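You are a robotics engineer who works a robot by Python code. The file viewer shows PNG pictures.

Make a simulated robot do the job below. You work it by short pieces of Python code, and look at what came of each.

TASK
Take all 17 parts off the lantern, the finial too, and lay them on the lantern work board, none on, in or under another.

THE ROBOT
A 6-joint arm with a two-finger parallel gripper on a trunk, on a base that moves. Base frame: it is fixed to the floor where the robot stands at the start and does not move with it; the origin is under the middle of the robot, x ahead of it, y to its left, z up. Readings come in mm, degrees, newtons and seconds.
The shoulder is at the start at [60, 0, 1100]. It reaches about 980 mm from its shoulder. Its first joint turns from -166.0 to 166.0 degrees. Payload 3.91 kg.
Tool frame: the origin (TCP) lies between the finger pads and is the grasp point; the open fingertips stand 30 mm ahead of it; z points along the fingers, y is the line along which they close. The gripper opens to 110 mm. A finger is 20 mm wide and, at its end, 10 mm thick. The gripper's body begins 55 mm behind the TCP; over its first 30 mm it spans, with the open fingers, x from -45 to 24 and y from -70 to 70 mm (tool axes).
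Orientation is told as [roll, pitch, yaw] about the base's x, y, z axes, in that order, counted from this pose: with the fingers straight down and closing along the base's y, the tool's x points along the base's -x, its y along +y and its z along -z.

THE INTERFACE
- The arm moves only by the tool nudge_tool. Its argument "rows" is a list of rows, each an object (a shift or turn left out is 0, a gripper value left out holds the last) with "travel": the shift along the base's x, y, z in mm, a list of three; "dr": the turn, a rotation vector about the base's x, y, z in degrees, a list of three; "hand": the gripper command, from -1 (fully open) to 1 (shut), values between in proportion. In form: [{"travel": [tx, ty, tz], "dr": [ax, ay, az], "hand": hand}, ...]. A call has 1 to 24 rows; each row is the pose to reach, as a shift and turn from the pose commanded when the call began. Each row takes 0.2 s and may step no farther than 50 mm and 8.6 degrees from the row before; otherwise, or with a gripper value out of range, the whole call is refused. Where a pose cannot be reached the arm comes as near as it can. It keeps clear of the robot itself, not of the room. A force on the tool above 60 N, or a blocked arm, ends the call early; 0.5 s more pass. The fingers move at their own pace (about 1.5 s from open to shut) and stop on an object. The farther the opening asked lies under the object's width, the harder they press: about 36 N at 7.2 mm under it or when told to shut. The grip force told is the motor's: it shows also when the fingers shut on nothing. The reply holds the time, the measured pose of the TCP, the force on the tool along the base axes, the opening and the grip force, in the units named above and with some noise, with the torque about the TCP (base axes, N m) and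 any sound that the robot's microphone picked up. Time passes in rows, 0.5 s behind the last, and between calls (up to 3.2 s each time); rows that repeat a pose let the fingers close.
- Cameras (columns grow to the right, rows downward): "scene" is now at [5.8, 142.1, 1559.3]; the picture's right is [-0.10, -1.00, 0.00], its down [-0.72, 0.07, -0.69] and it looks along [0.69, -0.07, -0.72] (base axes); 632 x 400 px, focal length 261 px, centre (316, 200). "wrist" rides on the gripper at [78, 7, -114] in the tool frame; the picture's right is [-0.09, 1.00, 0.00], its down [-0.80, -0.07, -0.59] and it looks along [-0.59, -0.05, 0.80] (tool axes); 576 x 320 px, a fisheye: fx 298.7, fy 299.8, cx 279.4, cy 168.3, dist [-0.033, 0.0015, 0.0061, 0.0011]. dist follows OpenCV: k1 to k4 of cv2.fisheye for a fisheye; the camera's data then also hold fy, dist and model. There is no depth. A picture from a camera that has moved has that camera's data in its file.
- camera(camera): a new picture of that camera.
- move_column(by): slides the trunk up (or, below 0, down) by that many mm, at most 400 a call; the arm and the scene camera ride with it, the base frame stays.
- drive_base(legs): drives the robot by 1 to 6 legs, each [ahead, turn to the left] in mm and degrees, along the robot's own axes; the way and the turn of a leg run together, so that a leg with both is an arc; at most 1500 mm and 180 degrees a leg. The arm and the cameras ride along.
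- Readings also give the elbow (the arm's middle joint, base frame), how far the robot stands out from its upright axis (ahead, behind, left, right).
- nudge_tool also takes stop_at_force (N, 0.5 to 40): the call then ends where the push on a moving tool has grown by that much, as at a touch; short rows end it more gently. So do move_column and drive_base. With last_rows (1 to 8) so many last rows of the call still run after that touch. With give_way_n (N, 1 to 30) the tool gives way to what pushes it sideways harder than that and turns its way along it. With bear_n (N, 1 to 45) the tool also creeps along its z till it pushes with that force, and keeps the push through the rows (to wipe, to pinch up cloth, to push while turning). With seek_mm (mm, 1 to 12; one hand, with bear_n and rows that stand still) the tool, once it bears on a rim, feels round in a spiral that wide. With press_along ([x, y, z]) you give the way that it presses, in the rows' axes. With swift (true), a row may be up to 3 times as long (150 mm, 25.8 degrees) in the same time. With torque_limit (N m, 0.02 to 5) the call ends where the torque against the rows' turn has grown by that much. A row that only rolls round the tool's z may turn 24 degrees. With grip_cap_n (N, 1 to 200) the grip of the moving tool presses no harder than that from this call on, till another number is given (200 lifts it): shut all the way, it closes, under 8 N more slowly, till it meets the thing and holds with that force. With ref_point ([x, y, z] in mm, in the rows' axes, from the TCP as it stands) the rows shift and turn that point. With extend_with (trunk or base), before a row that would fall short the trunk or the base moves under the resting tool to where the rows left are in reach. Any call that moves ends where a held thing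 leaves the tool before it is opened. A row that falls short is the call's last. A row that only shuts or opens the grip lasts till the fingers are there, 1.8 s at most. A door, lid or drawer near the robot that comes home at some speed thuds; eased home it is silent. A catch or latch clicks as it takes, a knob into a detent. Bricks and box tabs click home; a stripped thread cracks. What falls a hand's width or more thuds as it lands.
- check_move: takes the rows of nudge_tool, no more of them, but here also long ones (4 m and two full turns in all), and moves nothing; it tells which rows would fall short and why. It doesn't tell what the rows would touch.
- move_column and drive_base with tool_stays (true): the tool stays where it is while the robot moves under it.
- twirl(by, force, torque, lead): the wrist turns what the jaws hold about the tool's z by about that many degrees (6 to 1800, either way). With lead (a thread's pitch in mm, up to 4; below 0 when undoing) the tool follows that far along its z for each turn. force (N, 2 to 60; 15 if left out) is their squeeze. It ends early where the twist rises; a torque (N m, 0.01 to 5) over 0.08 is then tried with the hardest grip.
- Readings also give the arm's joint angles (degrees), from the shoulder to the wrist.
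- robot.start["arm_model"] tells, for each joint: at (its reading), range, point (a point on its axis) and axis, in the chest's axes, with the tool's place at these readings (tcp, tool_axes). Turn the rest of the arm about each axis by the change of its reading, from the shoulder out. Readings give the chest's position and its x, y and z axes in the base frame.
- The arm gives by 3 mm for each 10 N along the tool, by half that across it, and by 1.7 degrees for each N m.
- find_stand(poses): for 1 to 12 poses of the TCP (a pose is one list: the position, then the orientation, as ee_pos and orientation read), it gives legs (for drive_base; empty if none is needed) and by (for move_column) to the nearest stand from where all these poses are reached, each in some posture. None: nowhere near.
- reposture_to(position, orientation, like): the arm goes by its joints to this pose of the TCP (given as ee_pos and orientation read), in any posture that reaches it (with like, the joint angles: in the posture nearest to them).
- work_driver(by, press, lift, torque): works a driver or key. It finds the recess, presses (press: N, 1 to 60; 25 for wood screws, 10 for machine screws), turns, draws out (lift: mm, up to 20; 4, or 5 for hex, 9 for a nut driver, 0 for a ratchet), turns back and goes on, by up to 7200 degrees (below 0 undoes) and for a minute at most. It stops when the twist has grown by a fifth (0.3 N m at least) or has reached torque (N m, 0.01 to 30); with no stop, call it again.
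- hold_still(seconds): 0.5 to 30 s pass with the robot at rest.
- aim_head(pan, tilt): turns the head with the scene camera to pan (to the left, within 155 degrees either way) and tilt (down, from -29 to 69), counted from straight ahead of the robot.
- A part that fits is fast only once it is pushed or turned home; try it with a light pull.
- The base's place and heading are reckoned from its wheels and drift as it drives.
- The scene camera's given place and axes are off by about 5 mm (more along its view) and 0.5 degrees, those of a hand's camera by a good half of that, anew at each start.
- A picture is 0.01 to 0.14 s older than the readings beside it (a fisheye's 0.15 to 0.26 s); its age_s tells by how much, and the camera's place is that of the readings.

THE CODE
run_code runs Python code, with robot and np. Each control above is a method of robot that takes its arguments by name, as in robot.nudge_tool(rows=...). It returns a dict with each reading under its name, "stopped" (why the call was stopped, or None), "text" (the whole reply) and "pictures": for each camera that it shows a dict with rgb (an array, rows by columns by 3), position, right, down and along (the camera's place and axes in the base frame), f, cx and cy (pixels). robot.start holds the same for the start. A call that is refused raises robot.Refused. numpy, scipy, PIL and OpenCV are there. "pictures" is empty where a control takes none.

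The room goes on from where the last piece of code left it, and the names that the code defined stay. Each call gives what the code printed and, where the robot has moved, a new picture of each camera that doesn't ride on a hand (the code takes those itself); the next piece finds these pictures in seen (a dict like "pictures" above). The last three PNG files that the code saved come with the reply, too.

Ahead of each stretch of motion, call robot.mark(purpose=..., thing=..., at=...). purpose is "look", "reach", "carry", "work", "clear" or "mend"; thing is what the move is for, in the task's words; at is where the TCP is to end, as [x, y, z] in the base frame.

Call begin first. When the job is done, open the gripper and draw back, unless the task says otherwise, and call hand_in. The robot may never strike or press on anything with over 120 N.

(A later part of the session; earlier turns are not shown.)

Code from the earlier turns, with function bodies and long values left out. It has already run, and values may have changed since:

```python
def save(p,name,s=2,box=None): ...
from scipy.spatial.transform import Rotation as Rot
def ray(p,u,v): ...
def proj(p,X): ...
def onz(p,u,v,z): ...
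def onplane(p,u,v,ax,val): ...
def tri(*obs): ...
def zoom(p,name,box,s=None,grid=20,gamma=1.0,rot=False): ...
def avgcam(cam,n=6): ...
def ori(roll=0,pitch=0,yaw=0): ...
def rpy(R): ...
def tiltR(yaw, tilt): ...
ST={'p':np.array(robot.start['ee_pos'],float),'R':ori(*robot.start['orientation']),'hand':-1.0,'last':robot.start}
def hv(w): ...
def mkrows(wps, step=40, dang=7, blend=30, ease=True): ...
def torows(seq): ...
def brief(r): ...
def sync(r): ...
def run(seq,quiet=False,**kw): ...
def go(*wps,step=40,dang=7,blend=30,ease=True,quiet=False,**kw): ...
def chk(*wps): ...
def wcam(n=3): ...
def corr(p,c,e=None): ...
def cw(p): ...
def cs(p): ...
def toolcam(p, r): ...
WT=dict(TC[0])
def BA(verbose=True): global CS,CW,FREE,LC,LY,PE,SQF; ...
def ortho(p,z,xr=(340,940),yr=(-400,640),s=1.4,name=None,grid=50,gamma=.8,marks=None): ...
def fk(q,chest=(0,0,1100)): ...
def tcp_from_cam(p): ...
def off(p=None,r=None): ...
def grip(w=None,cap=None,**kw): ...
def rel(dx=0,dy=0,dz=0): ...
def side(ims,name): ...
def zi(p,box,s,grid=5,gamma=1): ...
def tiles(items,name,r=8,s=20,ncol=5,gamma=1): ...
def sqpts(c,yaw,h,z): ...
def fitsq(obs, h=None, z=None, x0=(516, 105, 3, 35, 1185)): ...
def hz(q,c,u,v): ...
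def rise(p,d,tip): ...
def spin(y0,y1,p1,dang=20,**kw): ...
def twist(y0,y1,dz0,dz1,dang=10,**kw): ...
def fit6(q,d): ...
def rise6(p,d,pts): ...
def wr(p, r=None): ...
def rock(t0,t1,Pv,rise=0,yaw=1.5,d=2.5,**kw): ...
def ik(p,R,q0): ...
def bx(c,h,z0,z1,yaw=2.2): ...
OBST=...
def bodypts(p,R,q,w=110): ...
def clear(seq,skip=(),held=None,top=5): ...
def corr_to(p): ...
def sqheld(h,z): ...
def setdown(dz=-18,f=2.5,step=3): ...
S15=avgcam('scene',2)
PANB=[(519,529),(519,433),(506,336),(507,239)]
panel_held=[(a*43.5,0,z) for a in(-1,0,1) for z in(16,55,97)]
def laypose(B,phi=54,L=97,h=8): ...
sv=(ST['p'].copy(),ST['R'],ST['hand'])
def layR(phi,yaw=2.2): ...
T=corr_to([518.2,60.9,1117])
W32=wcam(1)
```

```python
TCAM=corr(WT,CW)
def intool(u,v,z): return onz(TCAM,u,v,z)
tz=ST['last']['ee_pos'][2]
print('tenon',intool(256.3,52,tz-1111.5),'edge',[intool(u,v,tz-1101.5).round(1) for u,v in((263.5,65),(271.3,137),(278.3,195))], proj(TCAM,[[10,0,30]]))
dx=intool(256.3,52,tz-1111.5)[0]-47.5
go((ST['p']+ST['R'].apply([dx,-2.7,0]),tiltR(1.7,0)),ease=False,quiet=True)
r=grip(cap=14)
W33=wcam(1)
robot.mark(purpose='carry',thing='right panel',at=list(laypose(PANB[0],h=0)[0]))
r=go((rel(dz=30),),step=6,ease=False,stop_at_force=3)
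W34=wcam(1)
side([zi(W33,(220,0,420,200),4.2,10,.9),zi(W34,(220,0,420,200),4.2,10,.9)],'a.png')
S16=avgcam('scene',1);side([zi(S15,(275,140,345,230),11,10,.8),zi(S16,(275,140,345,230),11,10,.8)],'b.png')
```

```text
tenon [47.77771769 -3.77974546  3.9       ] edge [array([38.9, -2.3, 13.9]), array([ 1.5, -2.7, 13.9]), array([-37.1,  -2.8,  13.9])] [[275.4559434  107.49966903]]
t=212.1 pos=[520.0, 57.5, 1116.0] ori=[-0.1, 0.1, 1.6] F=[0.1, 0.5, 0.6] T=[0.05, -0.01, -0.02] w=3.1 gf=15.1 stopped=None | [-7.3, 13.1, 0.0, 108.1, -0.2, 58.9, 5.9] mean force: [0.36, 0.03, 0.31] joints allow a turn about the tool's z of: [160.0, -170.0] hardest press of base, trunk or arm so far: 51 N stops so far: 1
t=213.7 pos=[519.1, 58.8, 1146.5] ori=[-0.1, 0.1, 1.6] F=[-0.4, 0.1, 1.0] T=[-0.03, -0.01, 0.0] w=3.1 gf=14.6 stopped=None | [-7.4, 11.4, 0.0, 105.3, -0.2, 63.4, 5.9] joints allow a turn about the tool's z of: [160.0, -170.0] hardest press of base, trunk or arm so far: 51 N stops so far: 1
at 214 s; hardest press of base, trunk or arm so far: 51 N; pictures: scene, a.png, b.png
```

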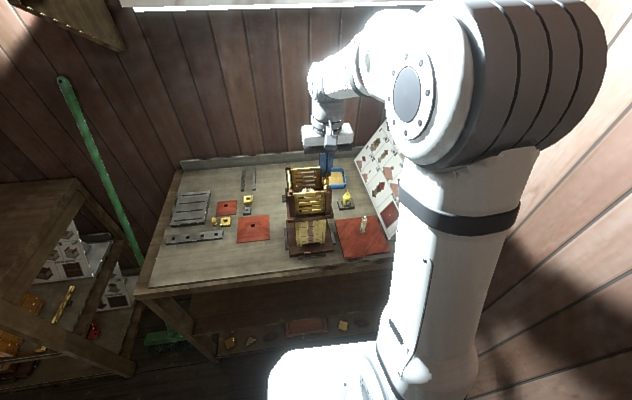

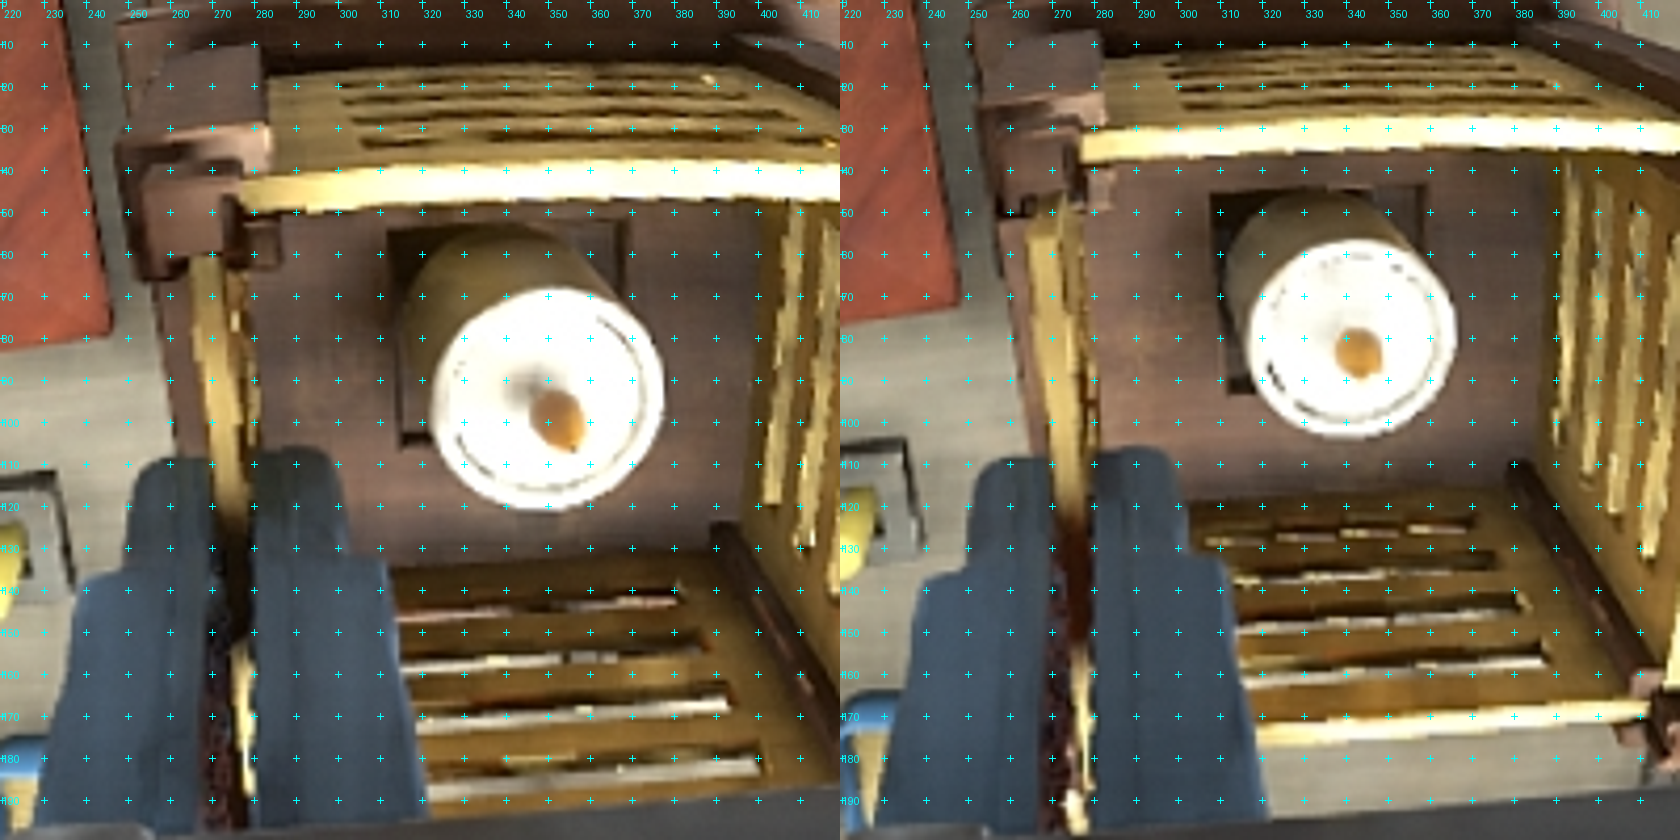

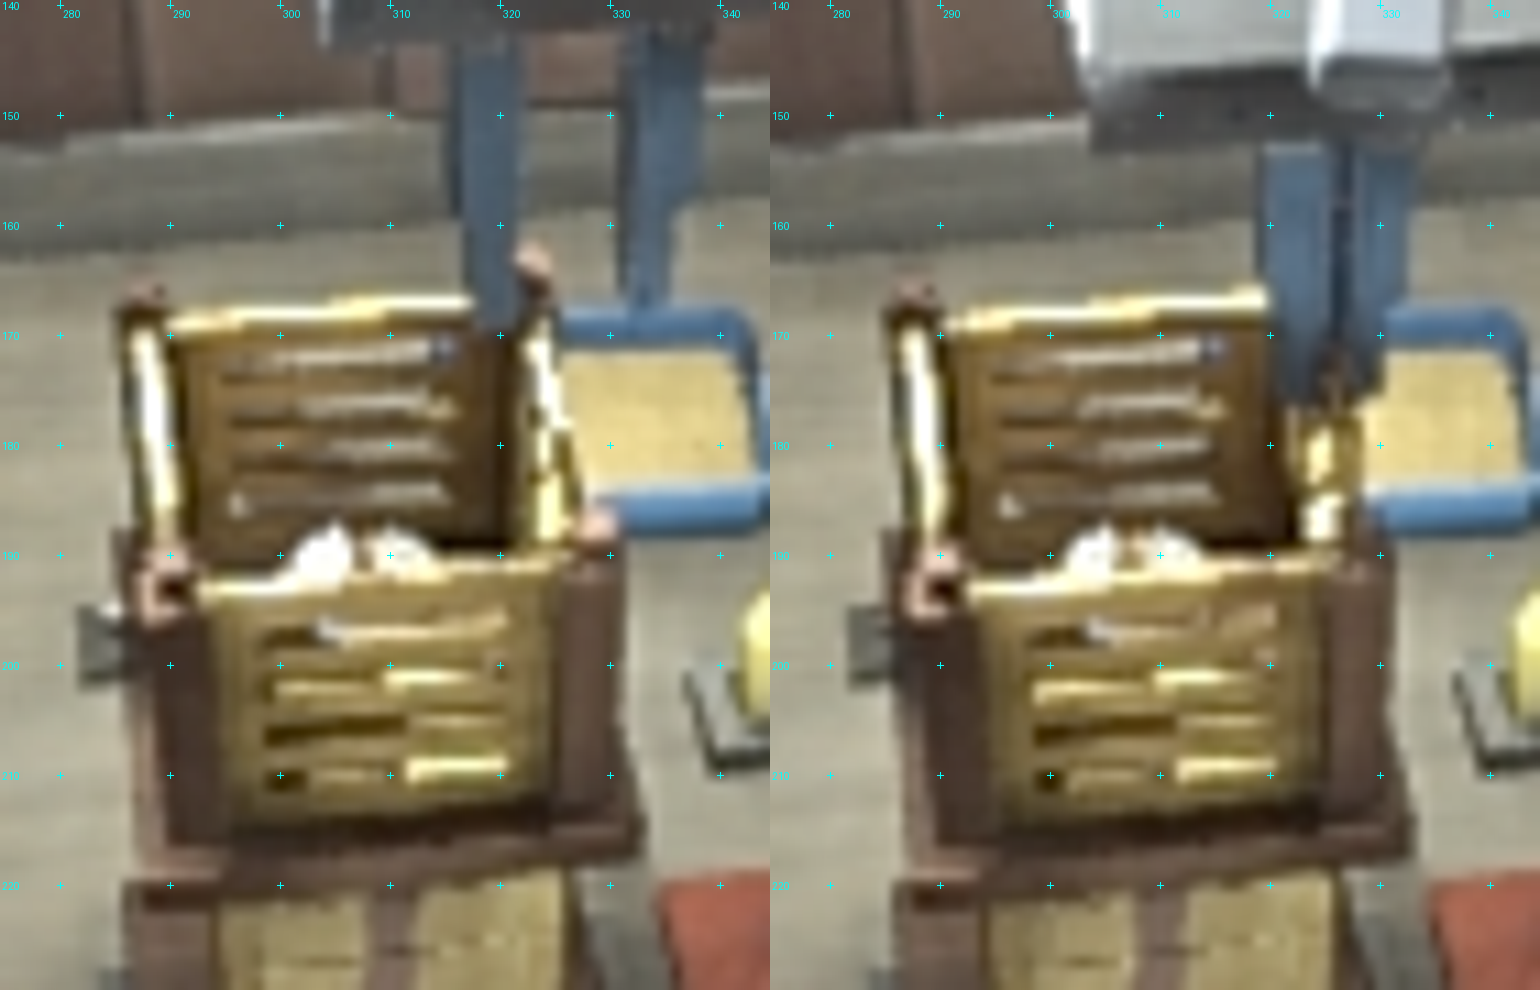

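```python
r=go((rel(dz=60),),step=6,ease=False,stop_at_force=3);assert not r['stopped']
Wx=wcam(1);zoom(Wx,'c.png',(200,0,440,200),grid=10,gamma=.9)
def carry_panel(B,L=96,first=None):
    p,R=laypose(B,L=L,h=11)
    wp=[(np.r_[ST['p'][:2],1226],)]+(first or [([505,215,1234],tiltR(35,0))])+[(p+[20,max(0,320-p[1]),150],layR(30)),(p+[0,0,45],R),(p,R)]
    seq=mkrows(wp,blend=50,dang=6.5)
    clear(seq,held=panel_held,top=5)
    return run(seq)
r=carry_panel(PANB[0])
r=setdown(dz=-18,f=2,step=2.5)
Wp=wcam(1);zoom(Wp,'a.png',(100,0,460,200),grid=10,gamma=.8)
S16=avgcam('scene',1);zoom(S16,'b.png',(120,190,260,310),grid=10,gamma=.8)
```

```text
t=216.4 pos=[519.0, 59.7, 1208.2] ori=[-0.1, 0.1, 1.6] F=[-0.2, 0.7, -0.6] T=[0.02, -0.02, 0.0] w=3.1 gf=14.7 stopped=None | [-7.5, 8.9, 0.0, 98.8, -0.2, 72.4, 6.0] joints allow a turn about the tool's z of: [160.0, -170.0] hardest press of base, trunk or arm so far: 51 N stops so far: 1
rows 22 [('holder', 'held', 8, 21), ('bench', 'held', 13, 21), ('cage', 'held', 16, 0), ('shelf', 'wrist', 29, 0), ('shelf', 'fore', 29, 0)] q end [-67.0, 50.0, 0.0, 98.0, -87.0, 47.0, 48.0]
t=221.2 pos=[441.2, 524.9, 918.2] ori=[-54.0, 0.1, 91.9] F=[-0.1, 0.1, -0.2] T=[0.0, -0.01, -0.01] w=3.1 gf=15.2 stopped=None | [-67.5, 49.8, 0.0, 97.3, -86.9, 47.6, 47.8] joints allow a turn about the tool's z of: [120.0, -220.0] hardest press of base, trunk or arm so far: 51 N stops so far: 1
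t=223.3 pos=[441.4, 527.2, 905.7] ori=[-54.0, 0.1, 91.9] F=[0.5, 0.8, 0.3] T=[0.01, -0.02, 0.0] w=3.1 gf=15.2 stopped=stopped in row 8: the force on the tool changed by as much as was asked; the commanded pose now lies on the row's line, as far along as the tool got | [-67.5, 51.3, 0.0, 96.7, -87.7, 47.6, 49.0] joints allow a turn about the tool's z of: [120.0, -220.0] hardest press of base, trunk or arm so far: 51 N stops so far: 1 stopped in row 8: the force on the tool changed by as much as was asked; the commanded pose now lies on the row's line, as far along as the tool got
at 223 s; hardest press of base, trunk or arm so far: 51 N; pictures: scene, c.png, a.png, b.png
```

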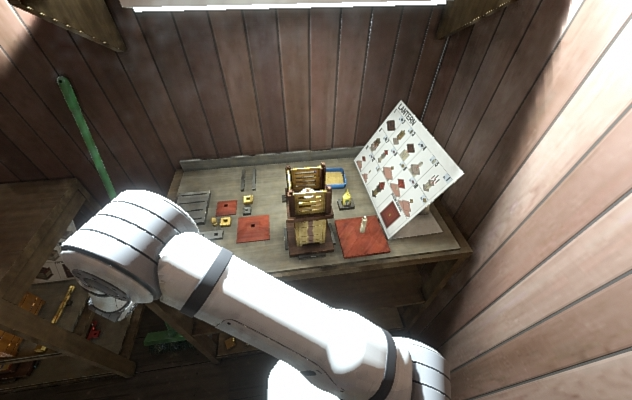

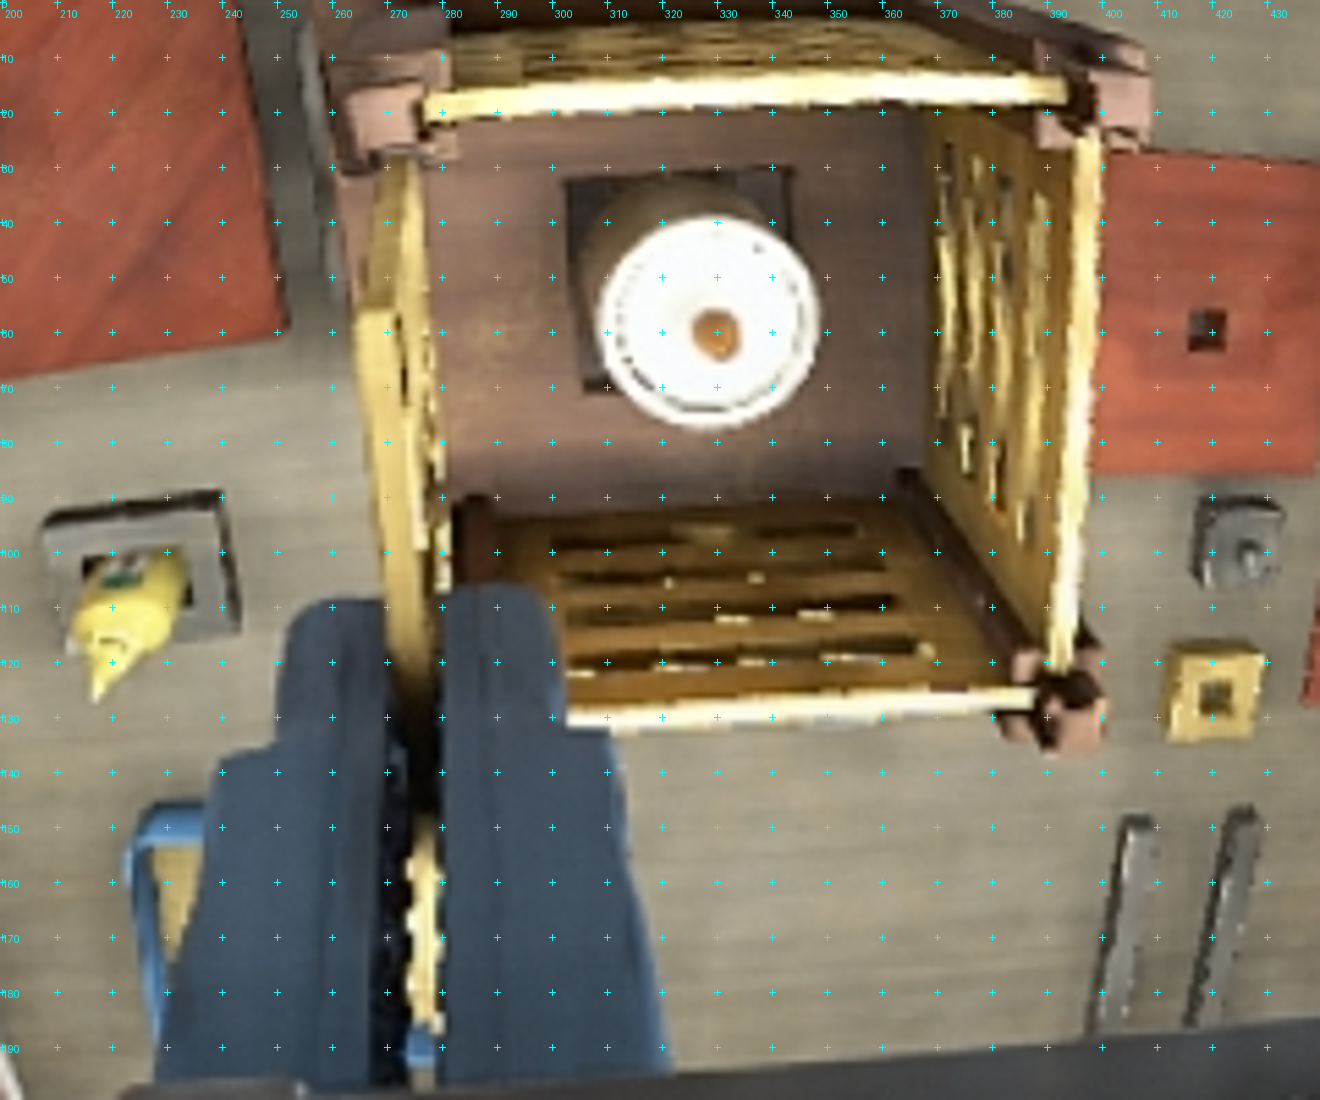

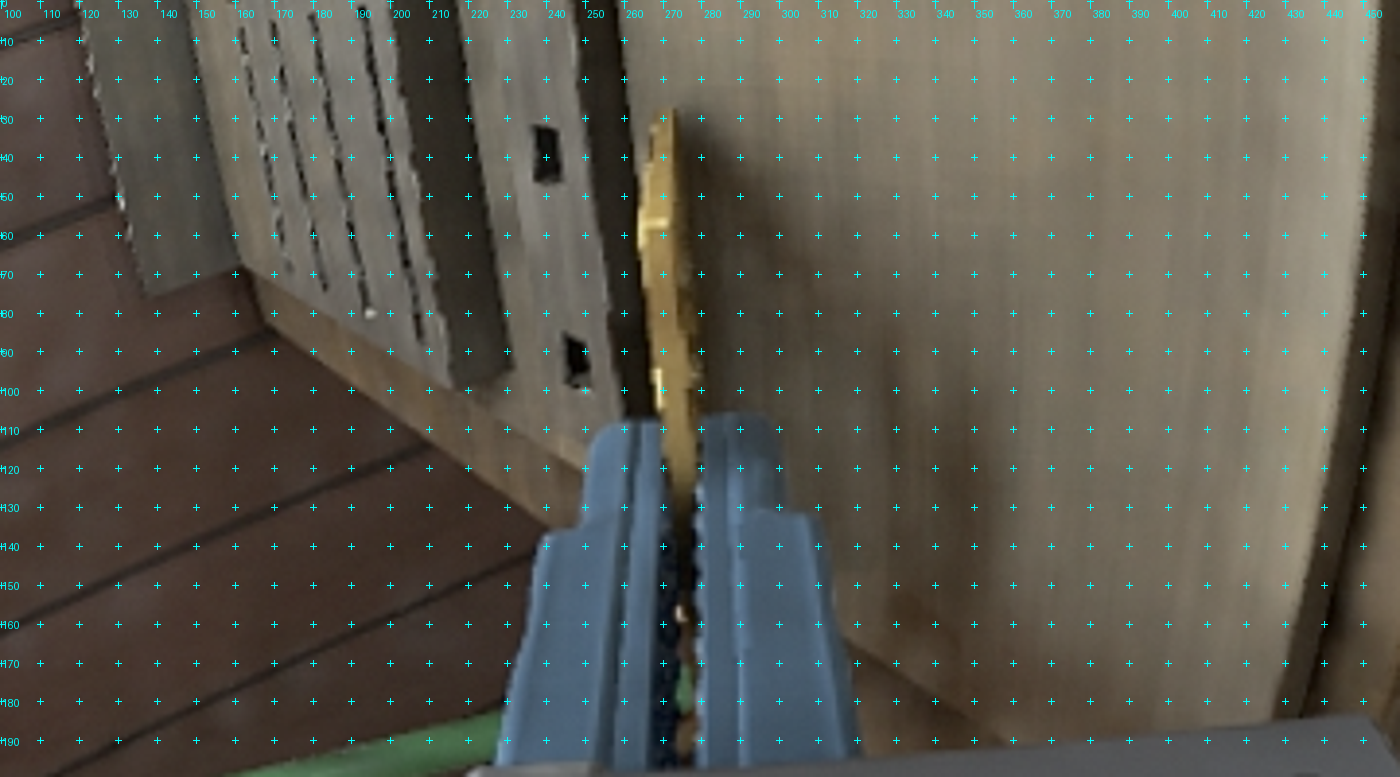

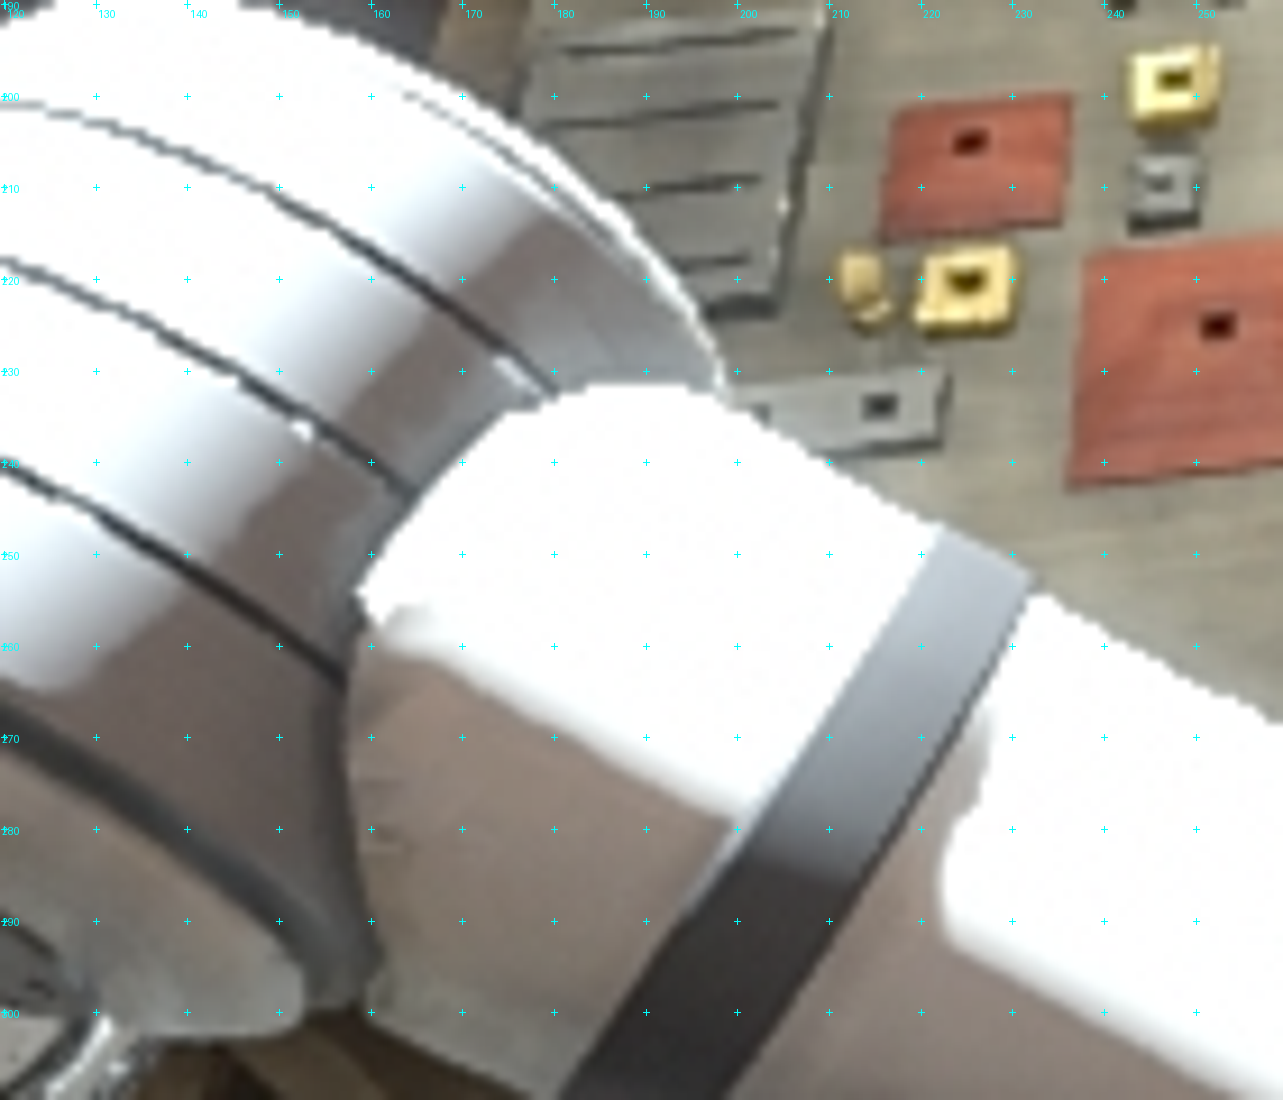

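```python
def letdown(phi=54,gap=2.5):
    h=ST['last']['ee_pos'][2]-850;c,s=np.cos(np.radians(phi)),np.sin(np.radians(phi))
    w=2*((h-32*c-gap)/s-10);print('open to',round(w,1))
    p=ST['p'].copy();R=ST['R'];w0=3
    seq=[(p,R,hv(w0+(w-w0)*(i+1)/6)) for i in range(6)]+[(p,R,hv(w))]
    return run(seq)
robot.mark(purpose='carry',thing='right panel',at=list(ST['p']))
letdown()
Wa=wcam(1)
robot.mark(purpose='clear',thing='right panel',at=list(rel(-30,0,30)))
back=Rot.from_euler('z',2.2,degrees=True).apply([-1,0,0])
go((ST['p']+back*16+[0,0,1],),(ST['p']+back*32+[0,0,22],),step=7,blend=4,ease=False)
Wb=wcam(1)
side([zi(Wa,(200,0,420,200),3.8,10,.8),zi(Wb,(200,0,420,200),3.8,10,.8)],'a.png')
ortho(cw(Wb),854,xr=(370,580),yr=(400,620),s=4,grid=10,name='b.png')
```

```text
open to 65.0
t=226.1 pos=[441.7, 526.8, 905.3] ori=[-54.0, 0.1, 91.9] F=[-0.4, -0.4, 0.0] T=[0.02, 0.01, -0.01] w=64.9 gf=0.0 stopped=None | [-67.5, 51.3, 0.0, 96.7, -87.9, 47.5, 49.1] mean force: [0.05, 0.05, -0.13] joints allow a turn about the tool's z of: [120.0, -220.0] hardest press of base, trunk or arm so far: 51 N stops so far: 1
t=227.9 pos=[409.2, 526.7, 928.0] ori=[-54.0, 0.1, 92.0] F=[0.0, 0.5, -0.2] T=[0.01, -0.03, -0.01] w=64.9 gf=0.0 stopped=None | [-70.5, 47.7, 0.0, 99.8, -84.9, 49.2, 48.5] joints allow a turn about the tool's z of: [120.0, -220.0] hardest press of base, trunk or arm so far: 51 N stops so far: 1
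at 228 s; hardest press of base, trunk or arm so far: 51 N; pictures: scene, a.png, b.png
```

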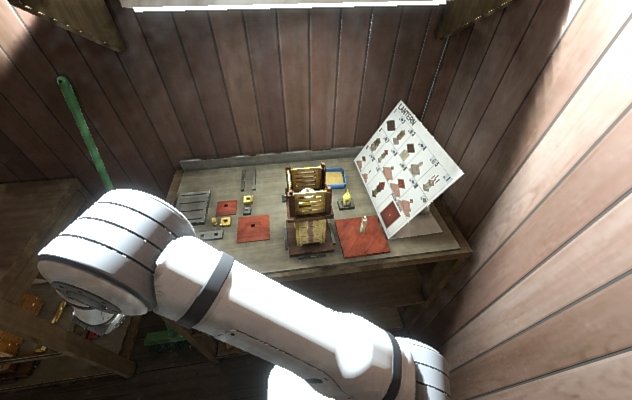

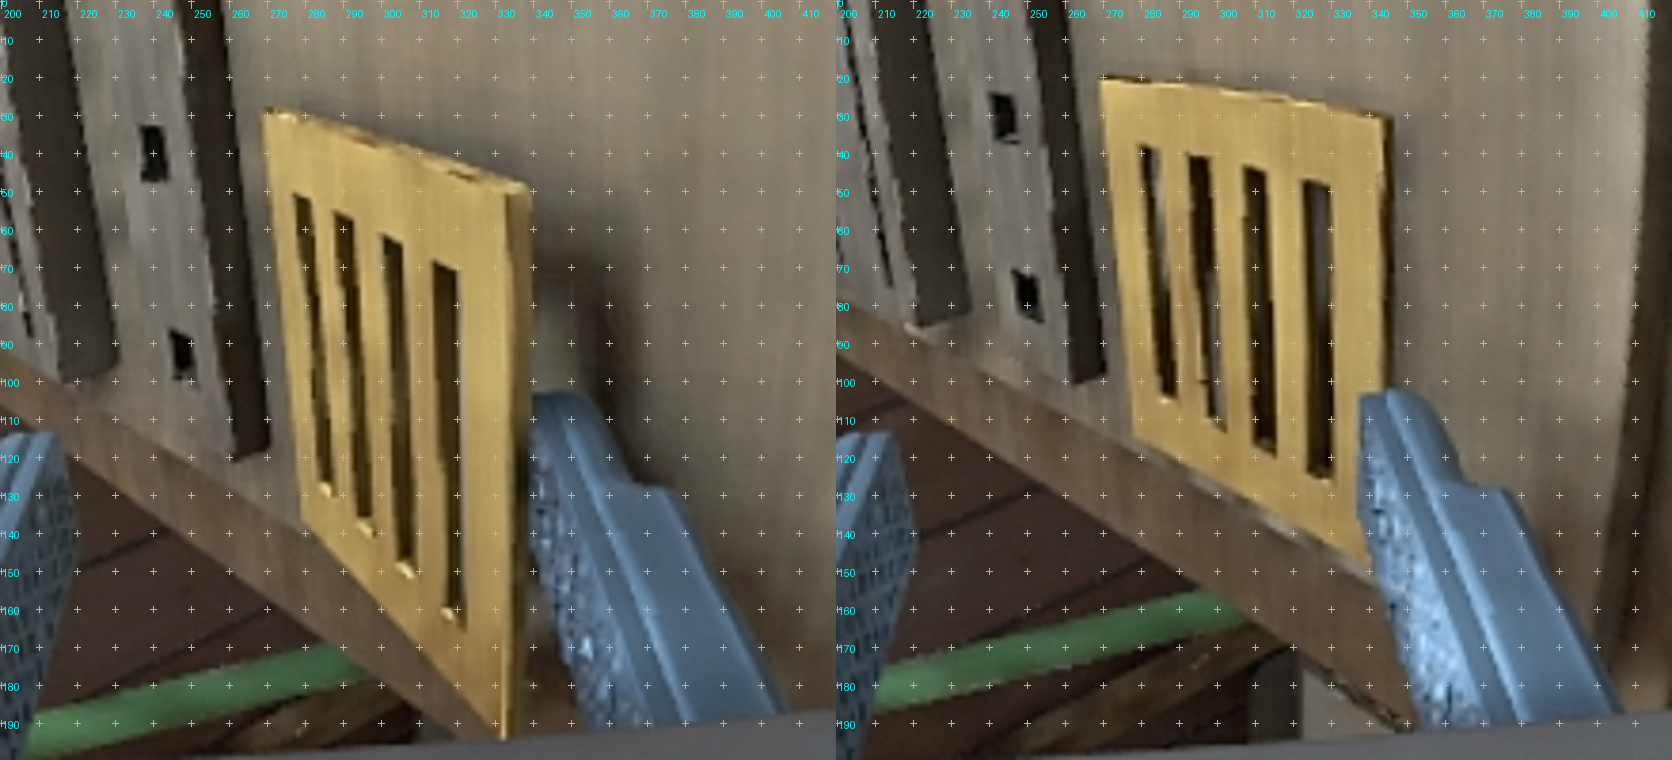

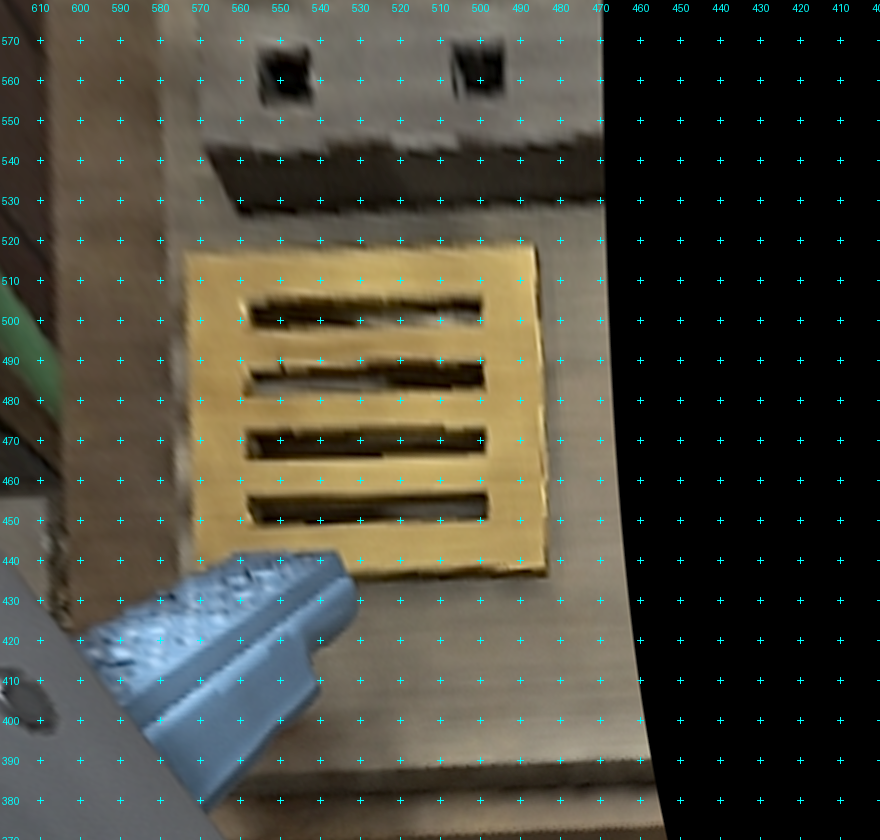

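```python
OBST['pan0']=bx((477,529),(41,44),850,855)
CC=np.array([517,105.8]);CY=2.0
def cagept(lx,ly): return CC+Rot.from_euler('z',CY,degrees=True).apply([lx,ly,0])[:2]
def to_panel(c,yaw,z=1116,via=None):
    p=ST['p']
    wp=[(p+[-5,0,50],None,hv(50)),([440,max(230,min(p[1],380)),1120],layR(22),hv(25))]+(via or [])+[([c[0]-5,c[1]+25,1180],tiltR(yaw,0),hv(16)),([*c,1165],),([*c,z],)]
    seq=mkrows(wp,blend=30,dang=6.5,step=38)
    clear(seq,skip=('cage',),top=4);clear(seq[:-4],top=2)
    return run(seq)
c=cagept(-47.5,0)
robot.mark(purpose='reach',thing='front panel',at=[*c,1116])
to_panel(c,92)
W35=wcam(1);zoom(W35,'a.png',(180,0,380,200),grid=10,gamma=.9);print(off(W35))
```

```text
rows 18 [('bench', 'finger', 46, 0), ('pan0', 'finger', 49, 0), ('deck', 'finger', 63, 17), ('ped', 'finger', 74, 17)] q end [-14.0, 8.0, 0.0, 115.0, 0.0, 57.0, -78.0]
rows 14 [('cage', 'finger', 29, 13), ('bench', 'finger', 46, 0)] q end [-22.0, 5.0, 0.0, 110.0, -1.0, 63.0, -69.0]
t=232.1 pos=[470.1, 101.5, 1115.4] ori=[0.0, -0.3, 91.7] F=[0.0, 0.8, 0.5] T=[-0.01, 0.01, -0.03] w=15.8 gf=0.1 stopped=None | [-13.9, 7.9, 0.0, 115.3, 0.4, 56.8, -78.1] joints allow a turn about the tool's z of: [250.0, -90.0] hardest press of base, trunk or arm so far: 51 N stops so far: 1
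[1.8 0.3 1.4]
at 232 s; hardest press of base, trunk or arm so far: 51 N; pictures: scene, a.png
```

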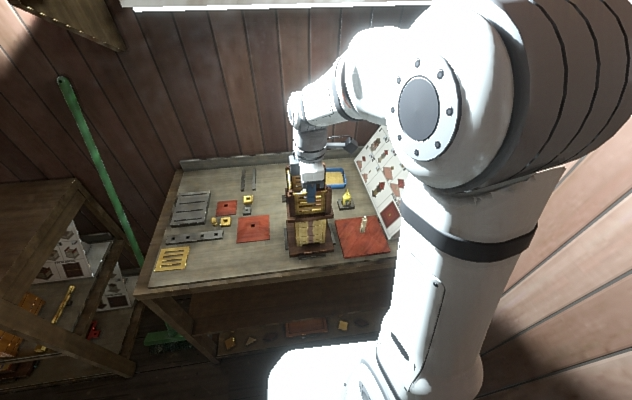

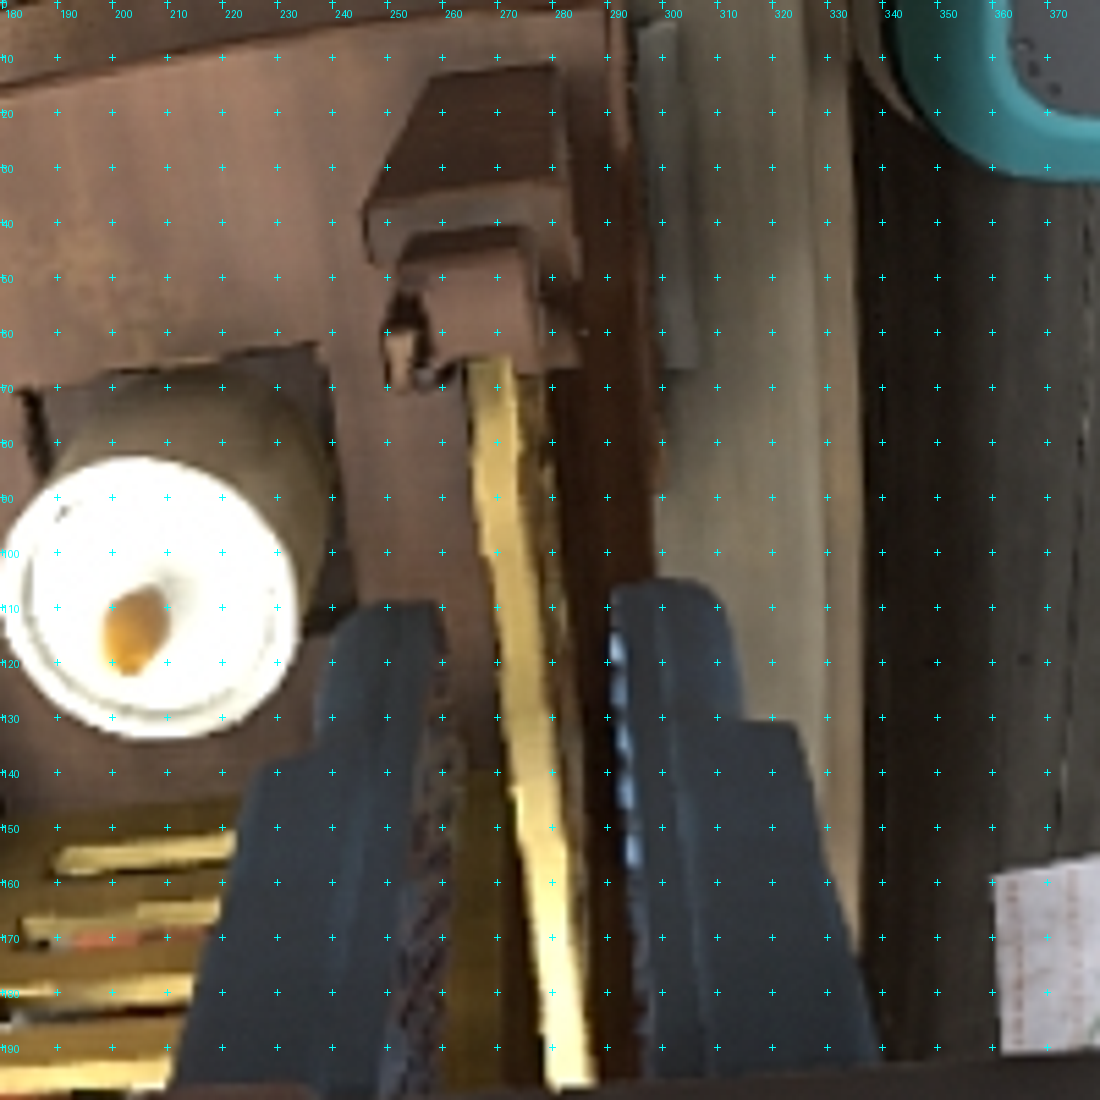

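```python
r=grip(cap=14);assert 2<r['grip_width']<6
robot.mark(purpose='carry',thing='front panel',at=list(laypose(PANB[1],h=0)[0]))
r=go((rel(dz=45),),step=6,ease=False,stop_at_force=3);assert not r['stopped']
W36=wcam(1);zoom(W36,'a.png',(140,0,380,200),grid=10,gamma=.9)
S17=avgcam('scene',1);side([zi(S16,(275,140,345,230),11,10,.8),zi(S17,(275,140,345,230),11,10,.8)],'b.png')
```

```text
t=233.7 pos=[469.7, 101.7, 1115.3] ori=[0.0, -0.3, 91.8] F=[0.1, -0.8, 0.6] T=[-0.04, 0.0, 0.05] w=3.6 gf=15.4 stopped=None | [-14.0, 7.9, 0.0, 115.4, 0.4, 56.7, -78.0] mean force: [0.12, 0.01, 0.31] joints allow a turn about the tool's z of: [250.0, -90.0] hardest press of base, trunk or arm so far: 51 N stops so far: 1
t=236.1 pos=[470.0, 102.0, 1160.9] ori=[0.0, -0.3, 91.7] F=[0.7, 0.4, 0.1] T=[0.02, 0.02, 0.04] w=3.6 gf=15.1 stopped=None | [-14.0, 5.0, 0.0, 111.0, 0.4, 63.9, -77.9] joints allow a turn about the tool's z of: [250.0, -90.0] hardest press of base, trunk or arm so far: 51 N stops so far: 1
at 236 s; hardest press of base, trunk or arm so far: 51 N; pictures: scene, a.png, b.png
```

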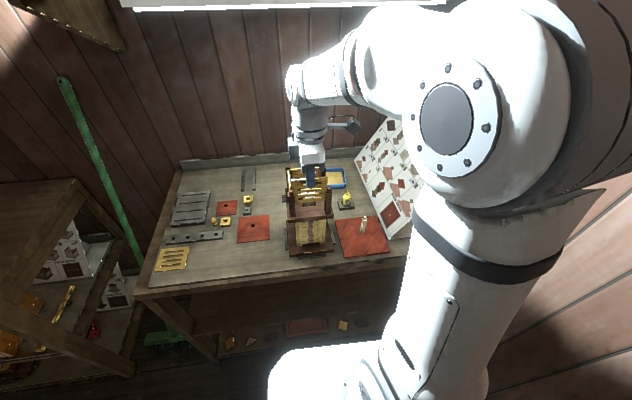

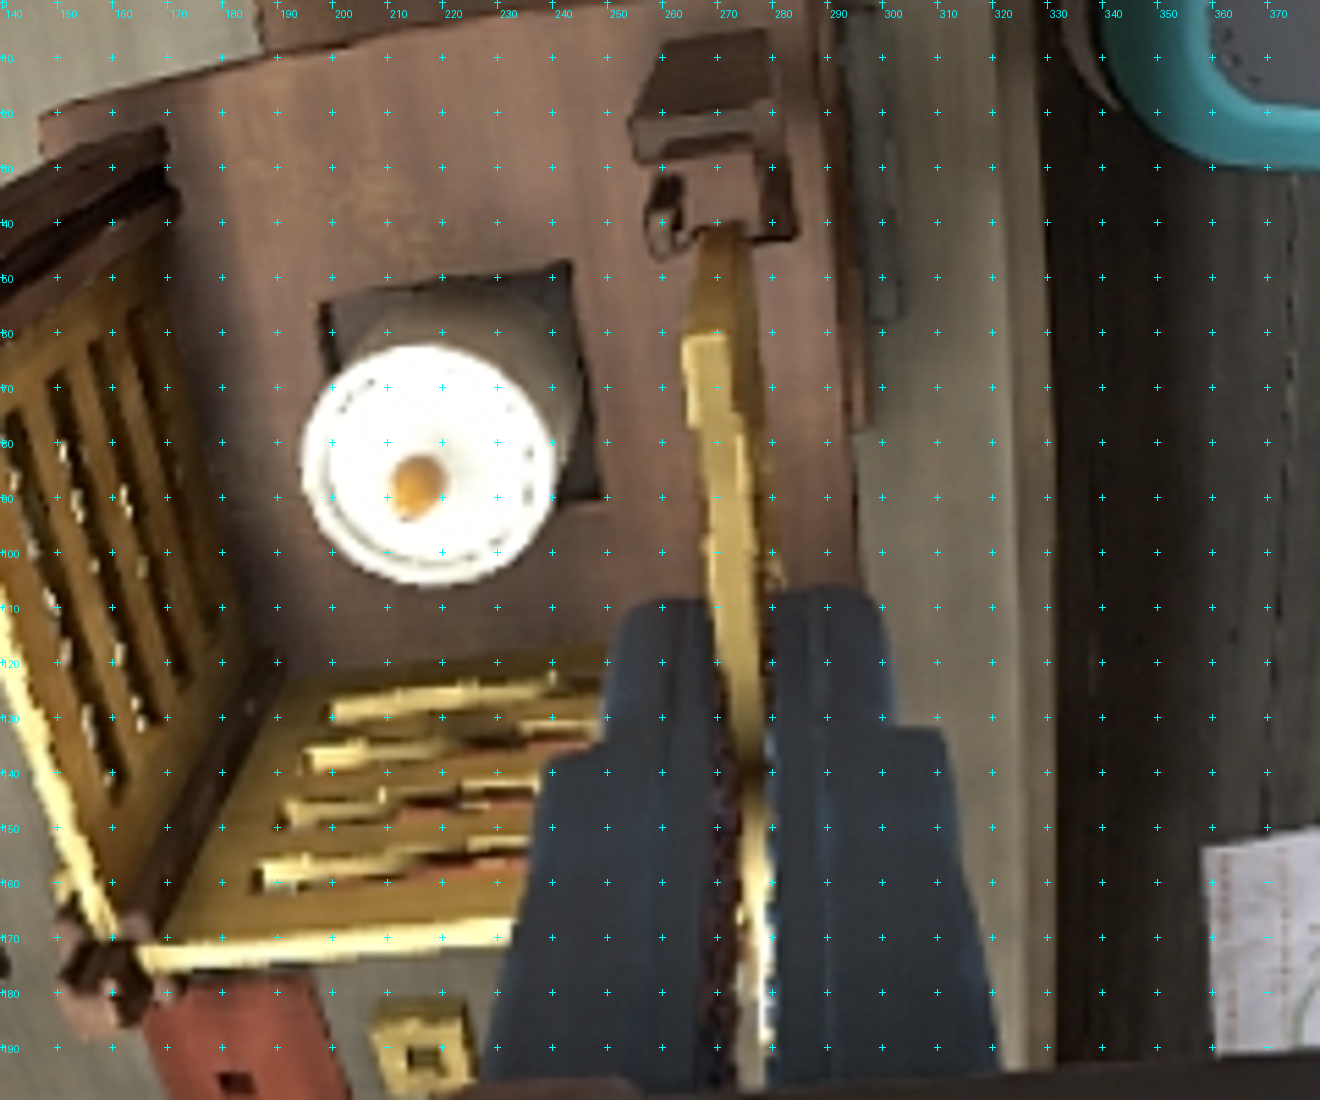

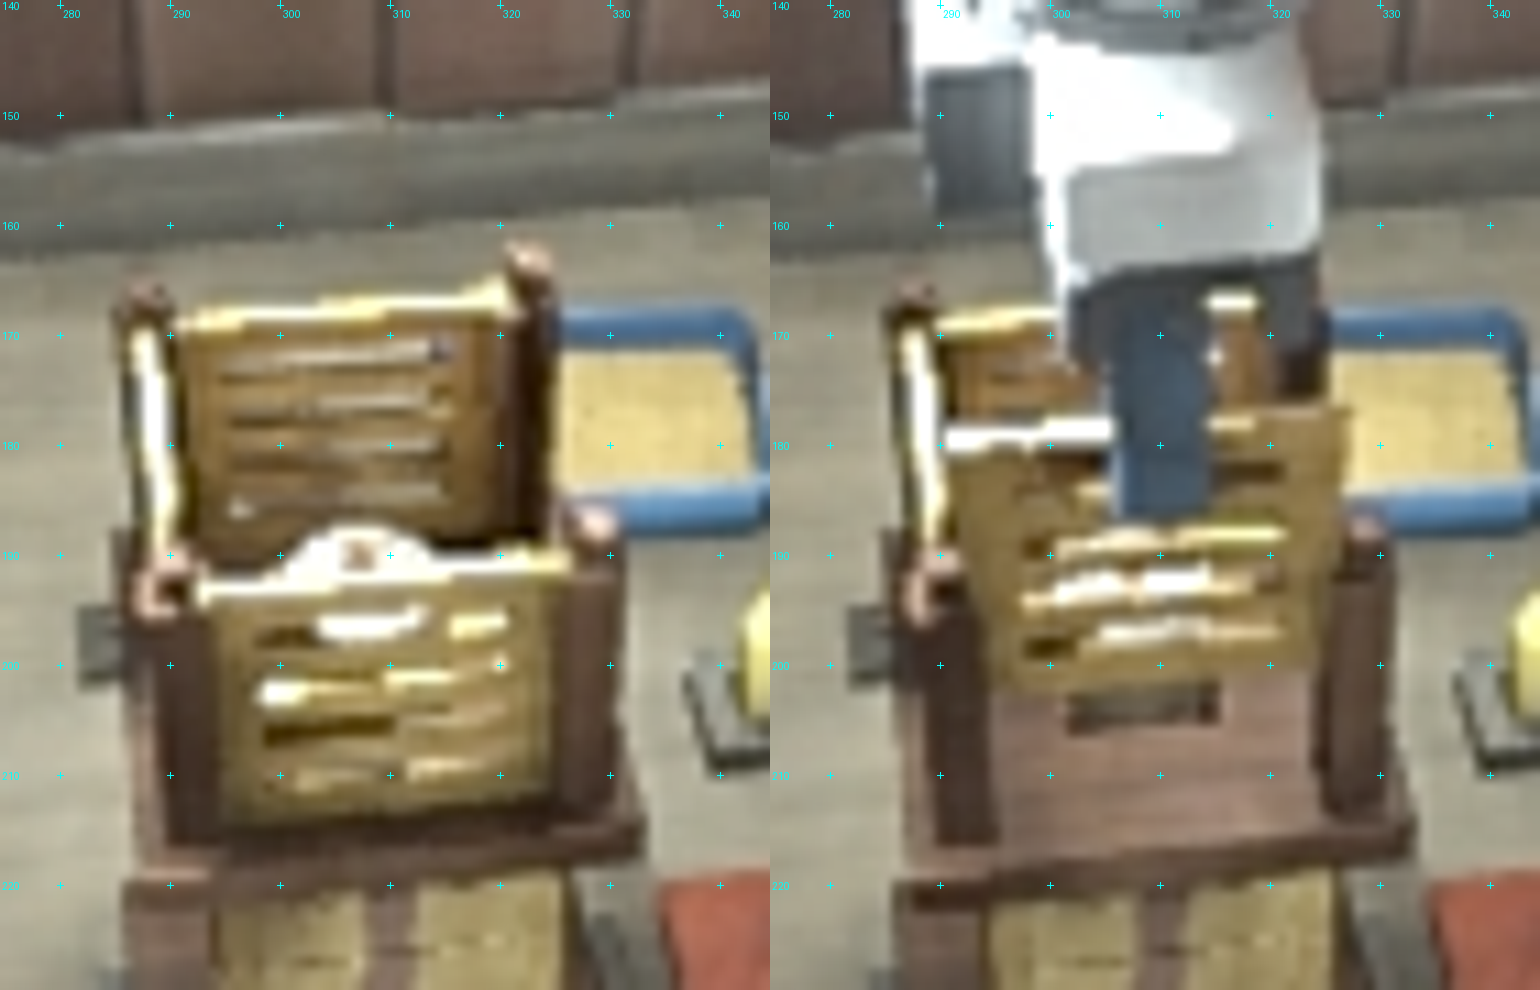

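```python
def lay_panel(B,name,L=95,first=None,pull=16):
    r=carry_panel(B,L=L,first=first);assert not r['stopped']
    r=setdown(dz=-20,f=2,step=2.5);assert r['stopped']
    letdown()
    robot.mark(purpose='clear',thing=name,at=list(rel(-pull-16,0,22)))
    go((ST['p']+back*pull+[0,0,1],),(ST['p']+back*(pull+16)+[0,0,22],),step=7,blend=4,ease=False)
    Wb=wcam(1);zoom(Wb,'a.png',(180,0,440,200),grid=10,gamma=.8)
    ortho(cw(Wb),854,xr=(370,580),yr=(B[1]-80,B[1]+130),s=4,grid=10,name='b.png')
r=go((rel(dz=45),),step=6,ease=False,stop_at_force=3);assert not r['stopped']
lay_panel((520,430),'front panel',first=[([462,225,1232],tiltR(92,0))])
```

```text
t=238.3 pos=[469.8, 102.4, 1206.4] ori=[0.0, -0.3, 91.7] F=[0.3, -0.3, -0.6] T=[0.04, 0.02, 0.02] w=3.6 gf=15.0 stopped=None | [-14.0, 3.2, 0.0, 106.1, 0.3, 70.7, -77.8] joints allow a turn about the tool's z of: [250.0, -90.0] hardest press of base, trunk or arm so far: 51 N stops so far: 1
rows 17 [('holder', 'held', 10, 16), ('bench', 'held', 12, 16), ('pan0', 'held', 15, 16), ('cage', 'held', 15, 0), ('bench', 'finger', 42, 16)] q end [-63.0, 43.0, 0.0, 115.0, -102.0, 46.0, 63.0]
t=242.3 pos=[444.3, 427.9, 918.6] ori=[-53.9, -0.1, 92.3] F=[0.1, 0.7, -1.2] T=[-0.01, -0.02, 0.0] w=3.6 gf=15.2 stopped=None | [-62.5, 42.8, 0.0, 115.0, -101.9, 45.8, 62.9] joints allow a turn about the tool's z of: [110.0, -230.0] hardest press of base, trunk or arm so far: 51 N stops so far: 1
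t=244.2 pos=[443.0, 425.1, 906.1] ori=[-53.9, -0.1, 92.3] F=[-1.0, -0.4, 1.3] T=[0.02, -0.02, -0.02] w=3.6 gf=16.0 stopped=stopped in row 7: the force on the tool changed by as much as was asked; the commanded pose now lies on the row's line, as far along as the tool got | [-62.6, 44.4, 0.0, 115.0, -103.4, 46.2, 65.1] joints allow a turn about the tool's z of: [100.0, -230.0] hardest press of base, trunk or arm so far: 51 N stops so far: 1 stopped in row 7: the force on the tool changed by as much as was asked; the commanded pose now lies on the row's line, as far along as the tool got
open to 66.0
t=246.9 pos=[442.8, 427.3, 906.5] ori=[-53.9, -0.1, 92.3] F=[0.6, 0.7, 0.4] T=[-0.02, -0.03, -0.01] w=65.7 gf=0.2 stopped=None | [-62.5, 44.3, 0.0, 114.9, -103.3, 46.1, 64.9] mean force: [0.06, 0.03, -0.13] joints allow a turn about the tool's z of: [100.0, -230.0] hardest press of base, trunk or arm so far: 51 N stops so far: 1
t=248.7 pos=[411.0, 424.2, 929.0] ori=[-53.9, -0.1, 92.3] F=[-0.4, -0.1, 0.7] T=[-0.01, 0.0, 0.02] w=65.7 gf=0.1 stopped=None | [-66.1, 40.3, 0.0, 118.4, -99.3, 47.3, 63.9] joints allow a turn about the tool's z of: [100.0, -230.0] hardest press of base, trunk or arm so far: 51 N stops so far: 1
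at 249 s; hardest press of base, trunk or arm so far: 51 N; pictures: scene, a.png, b.png
```

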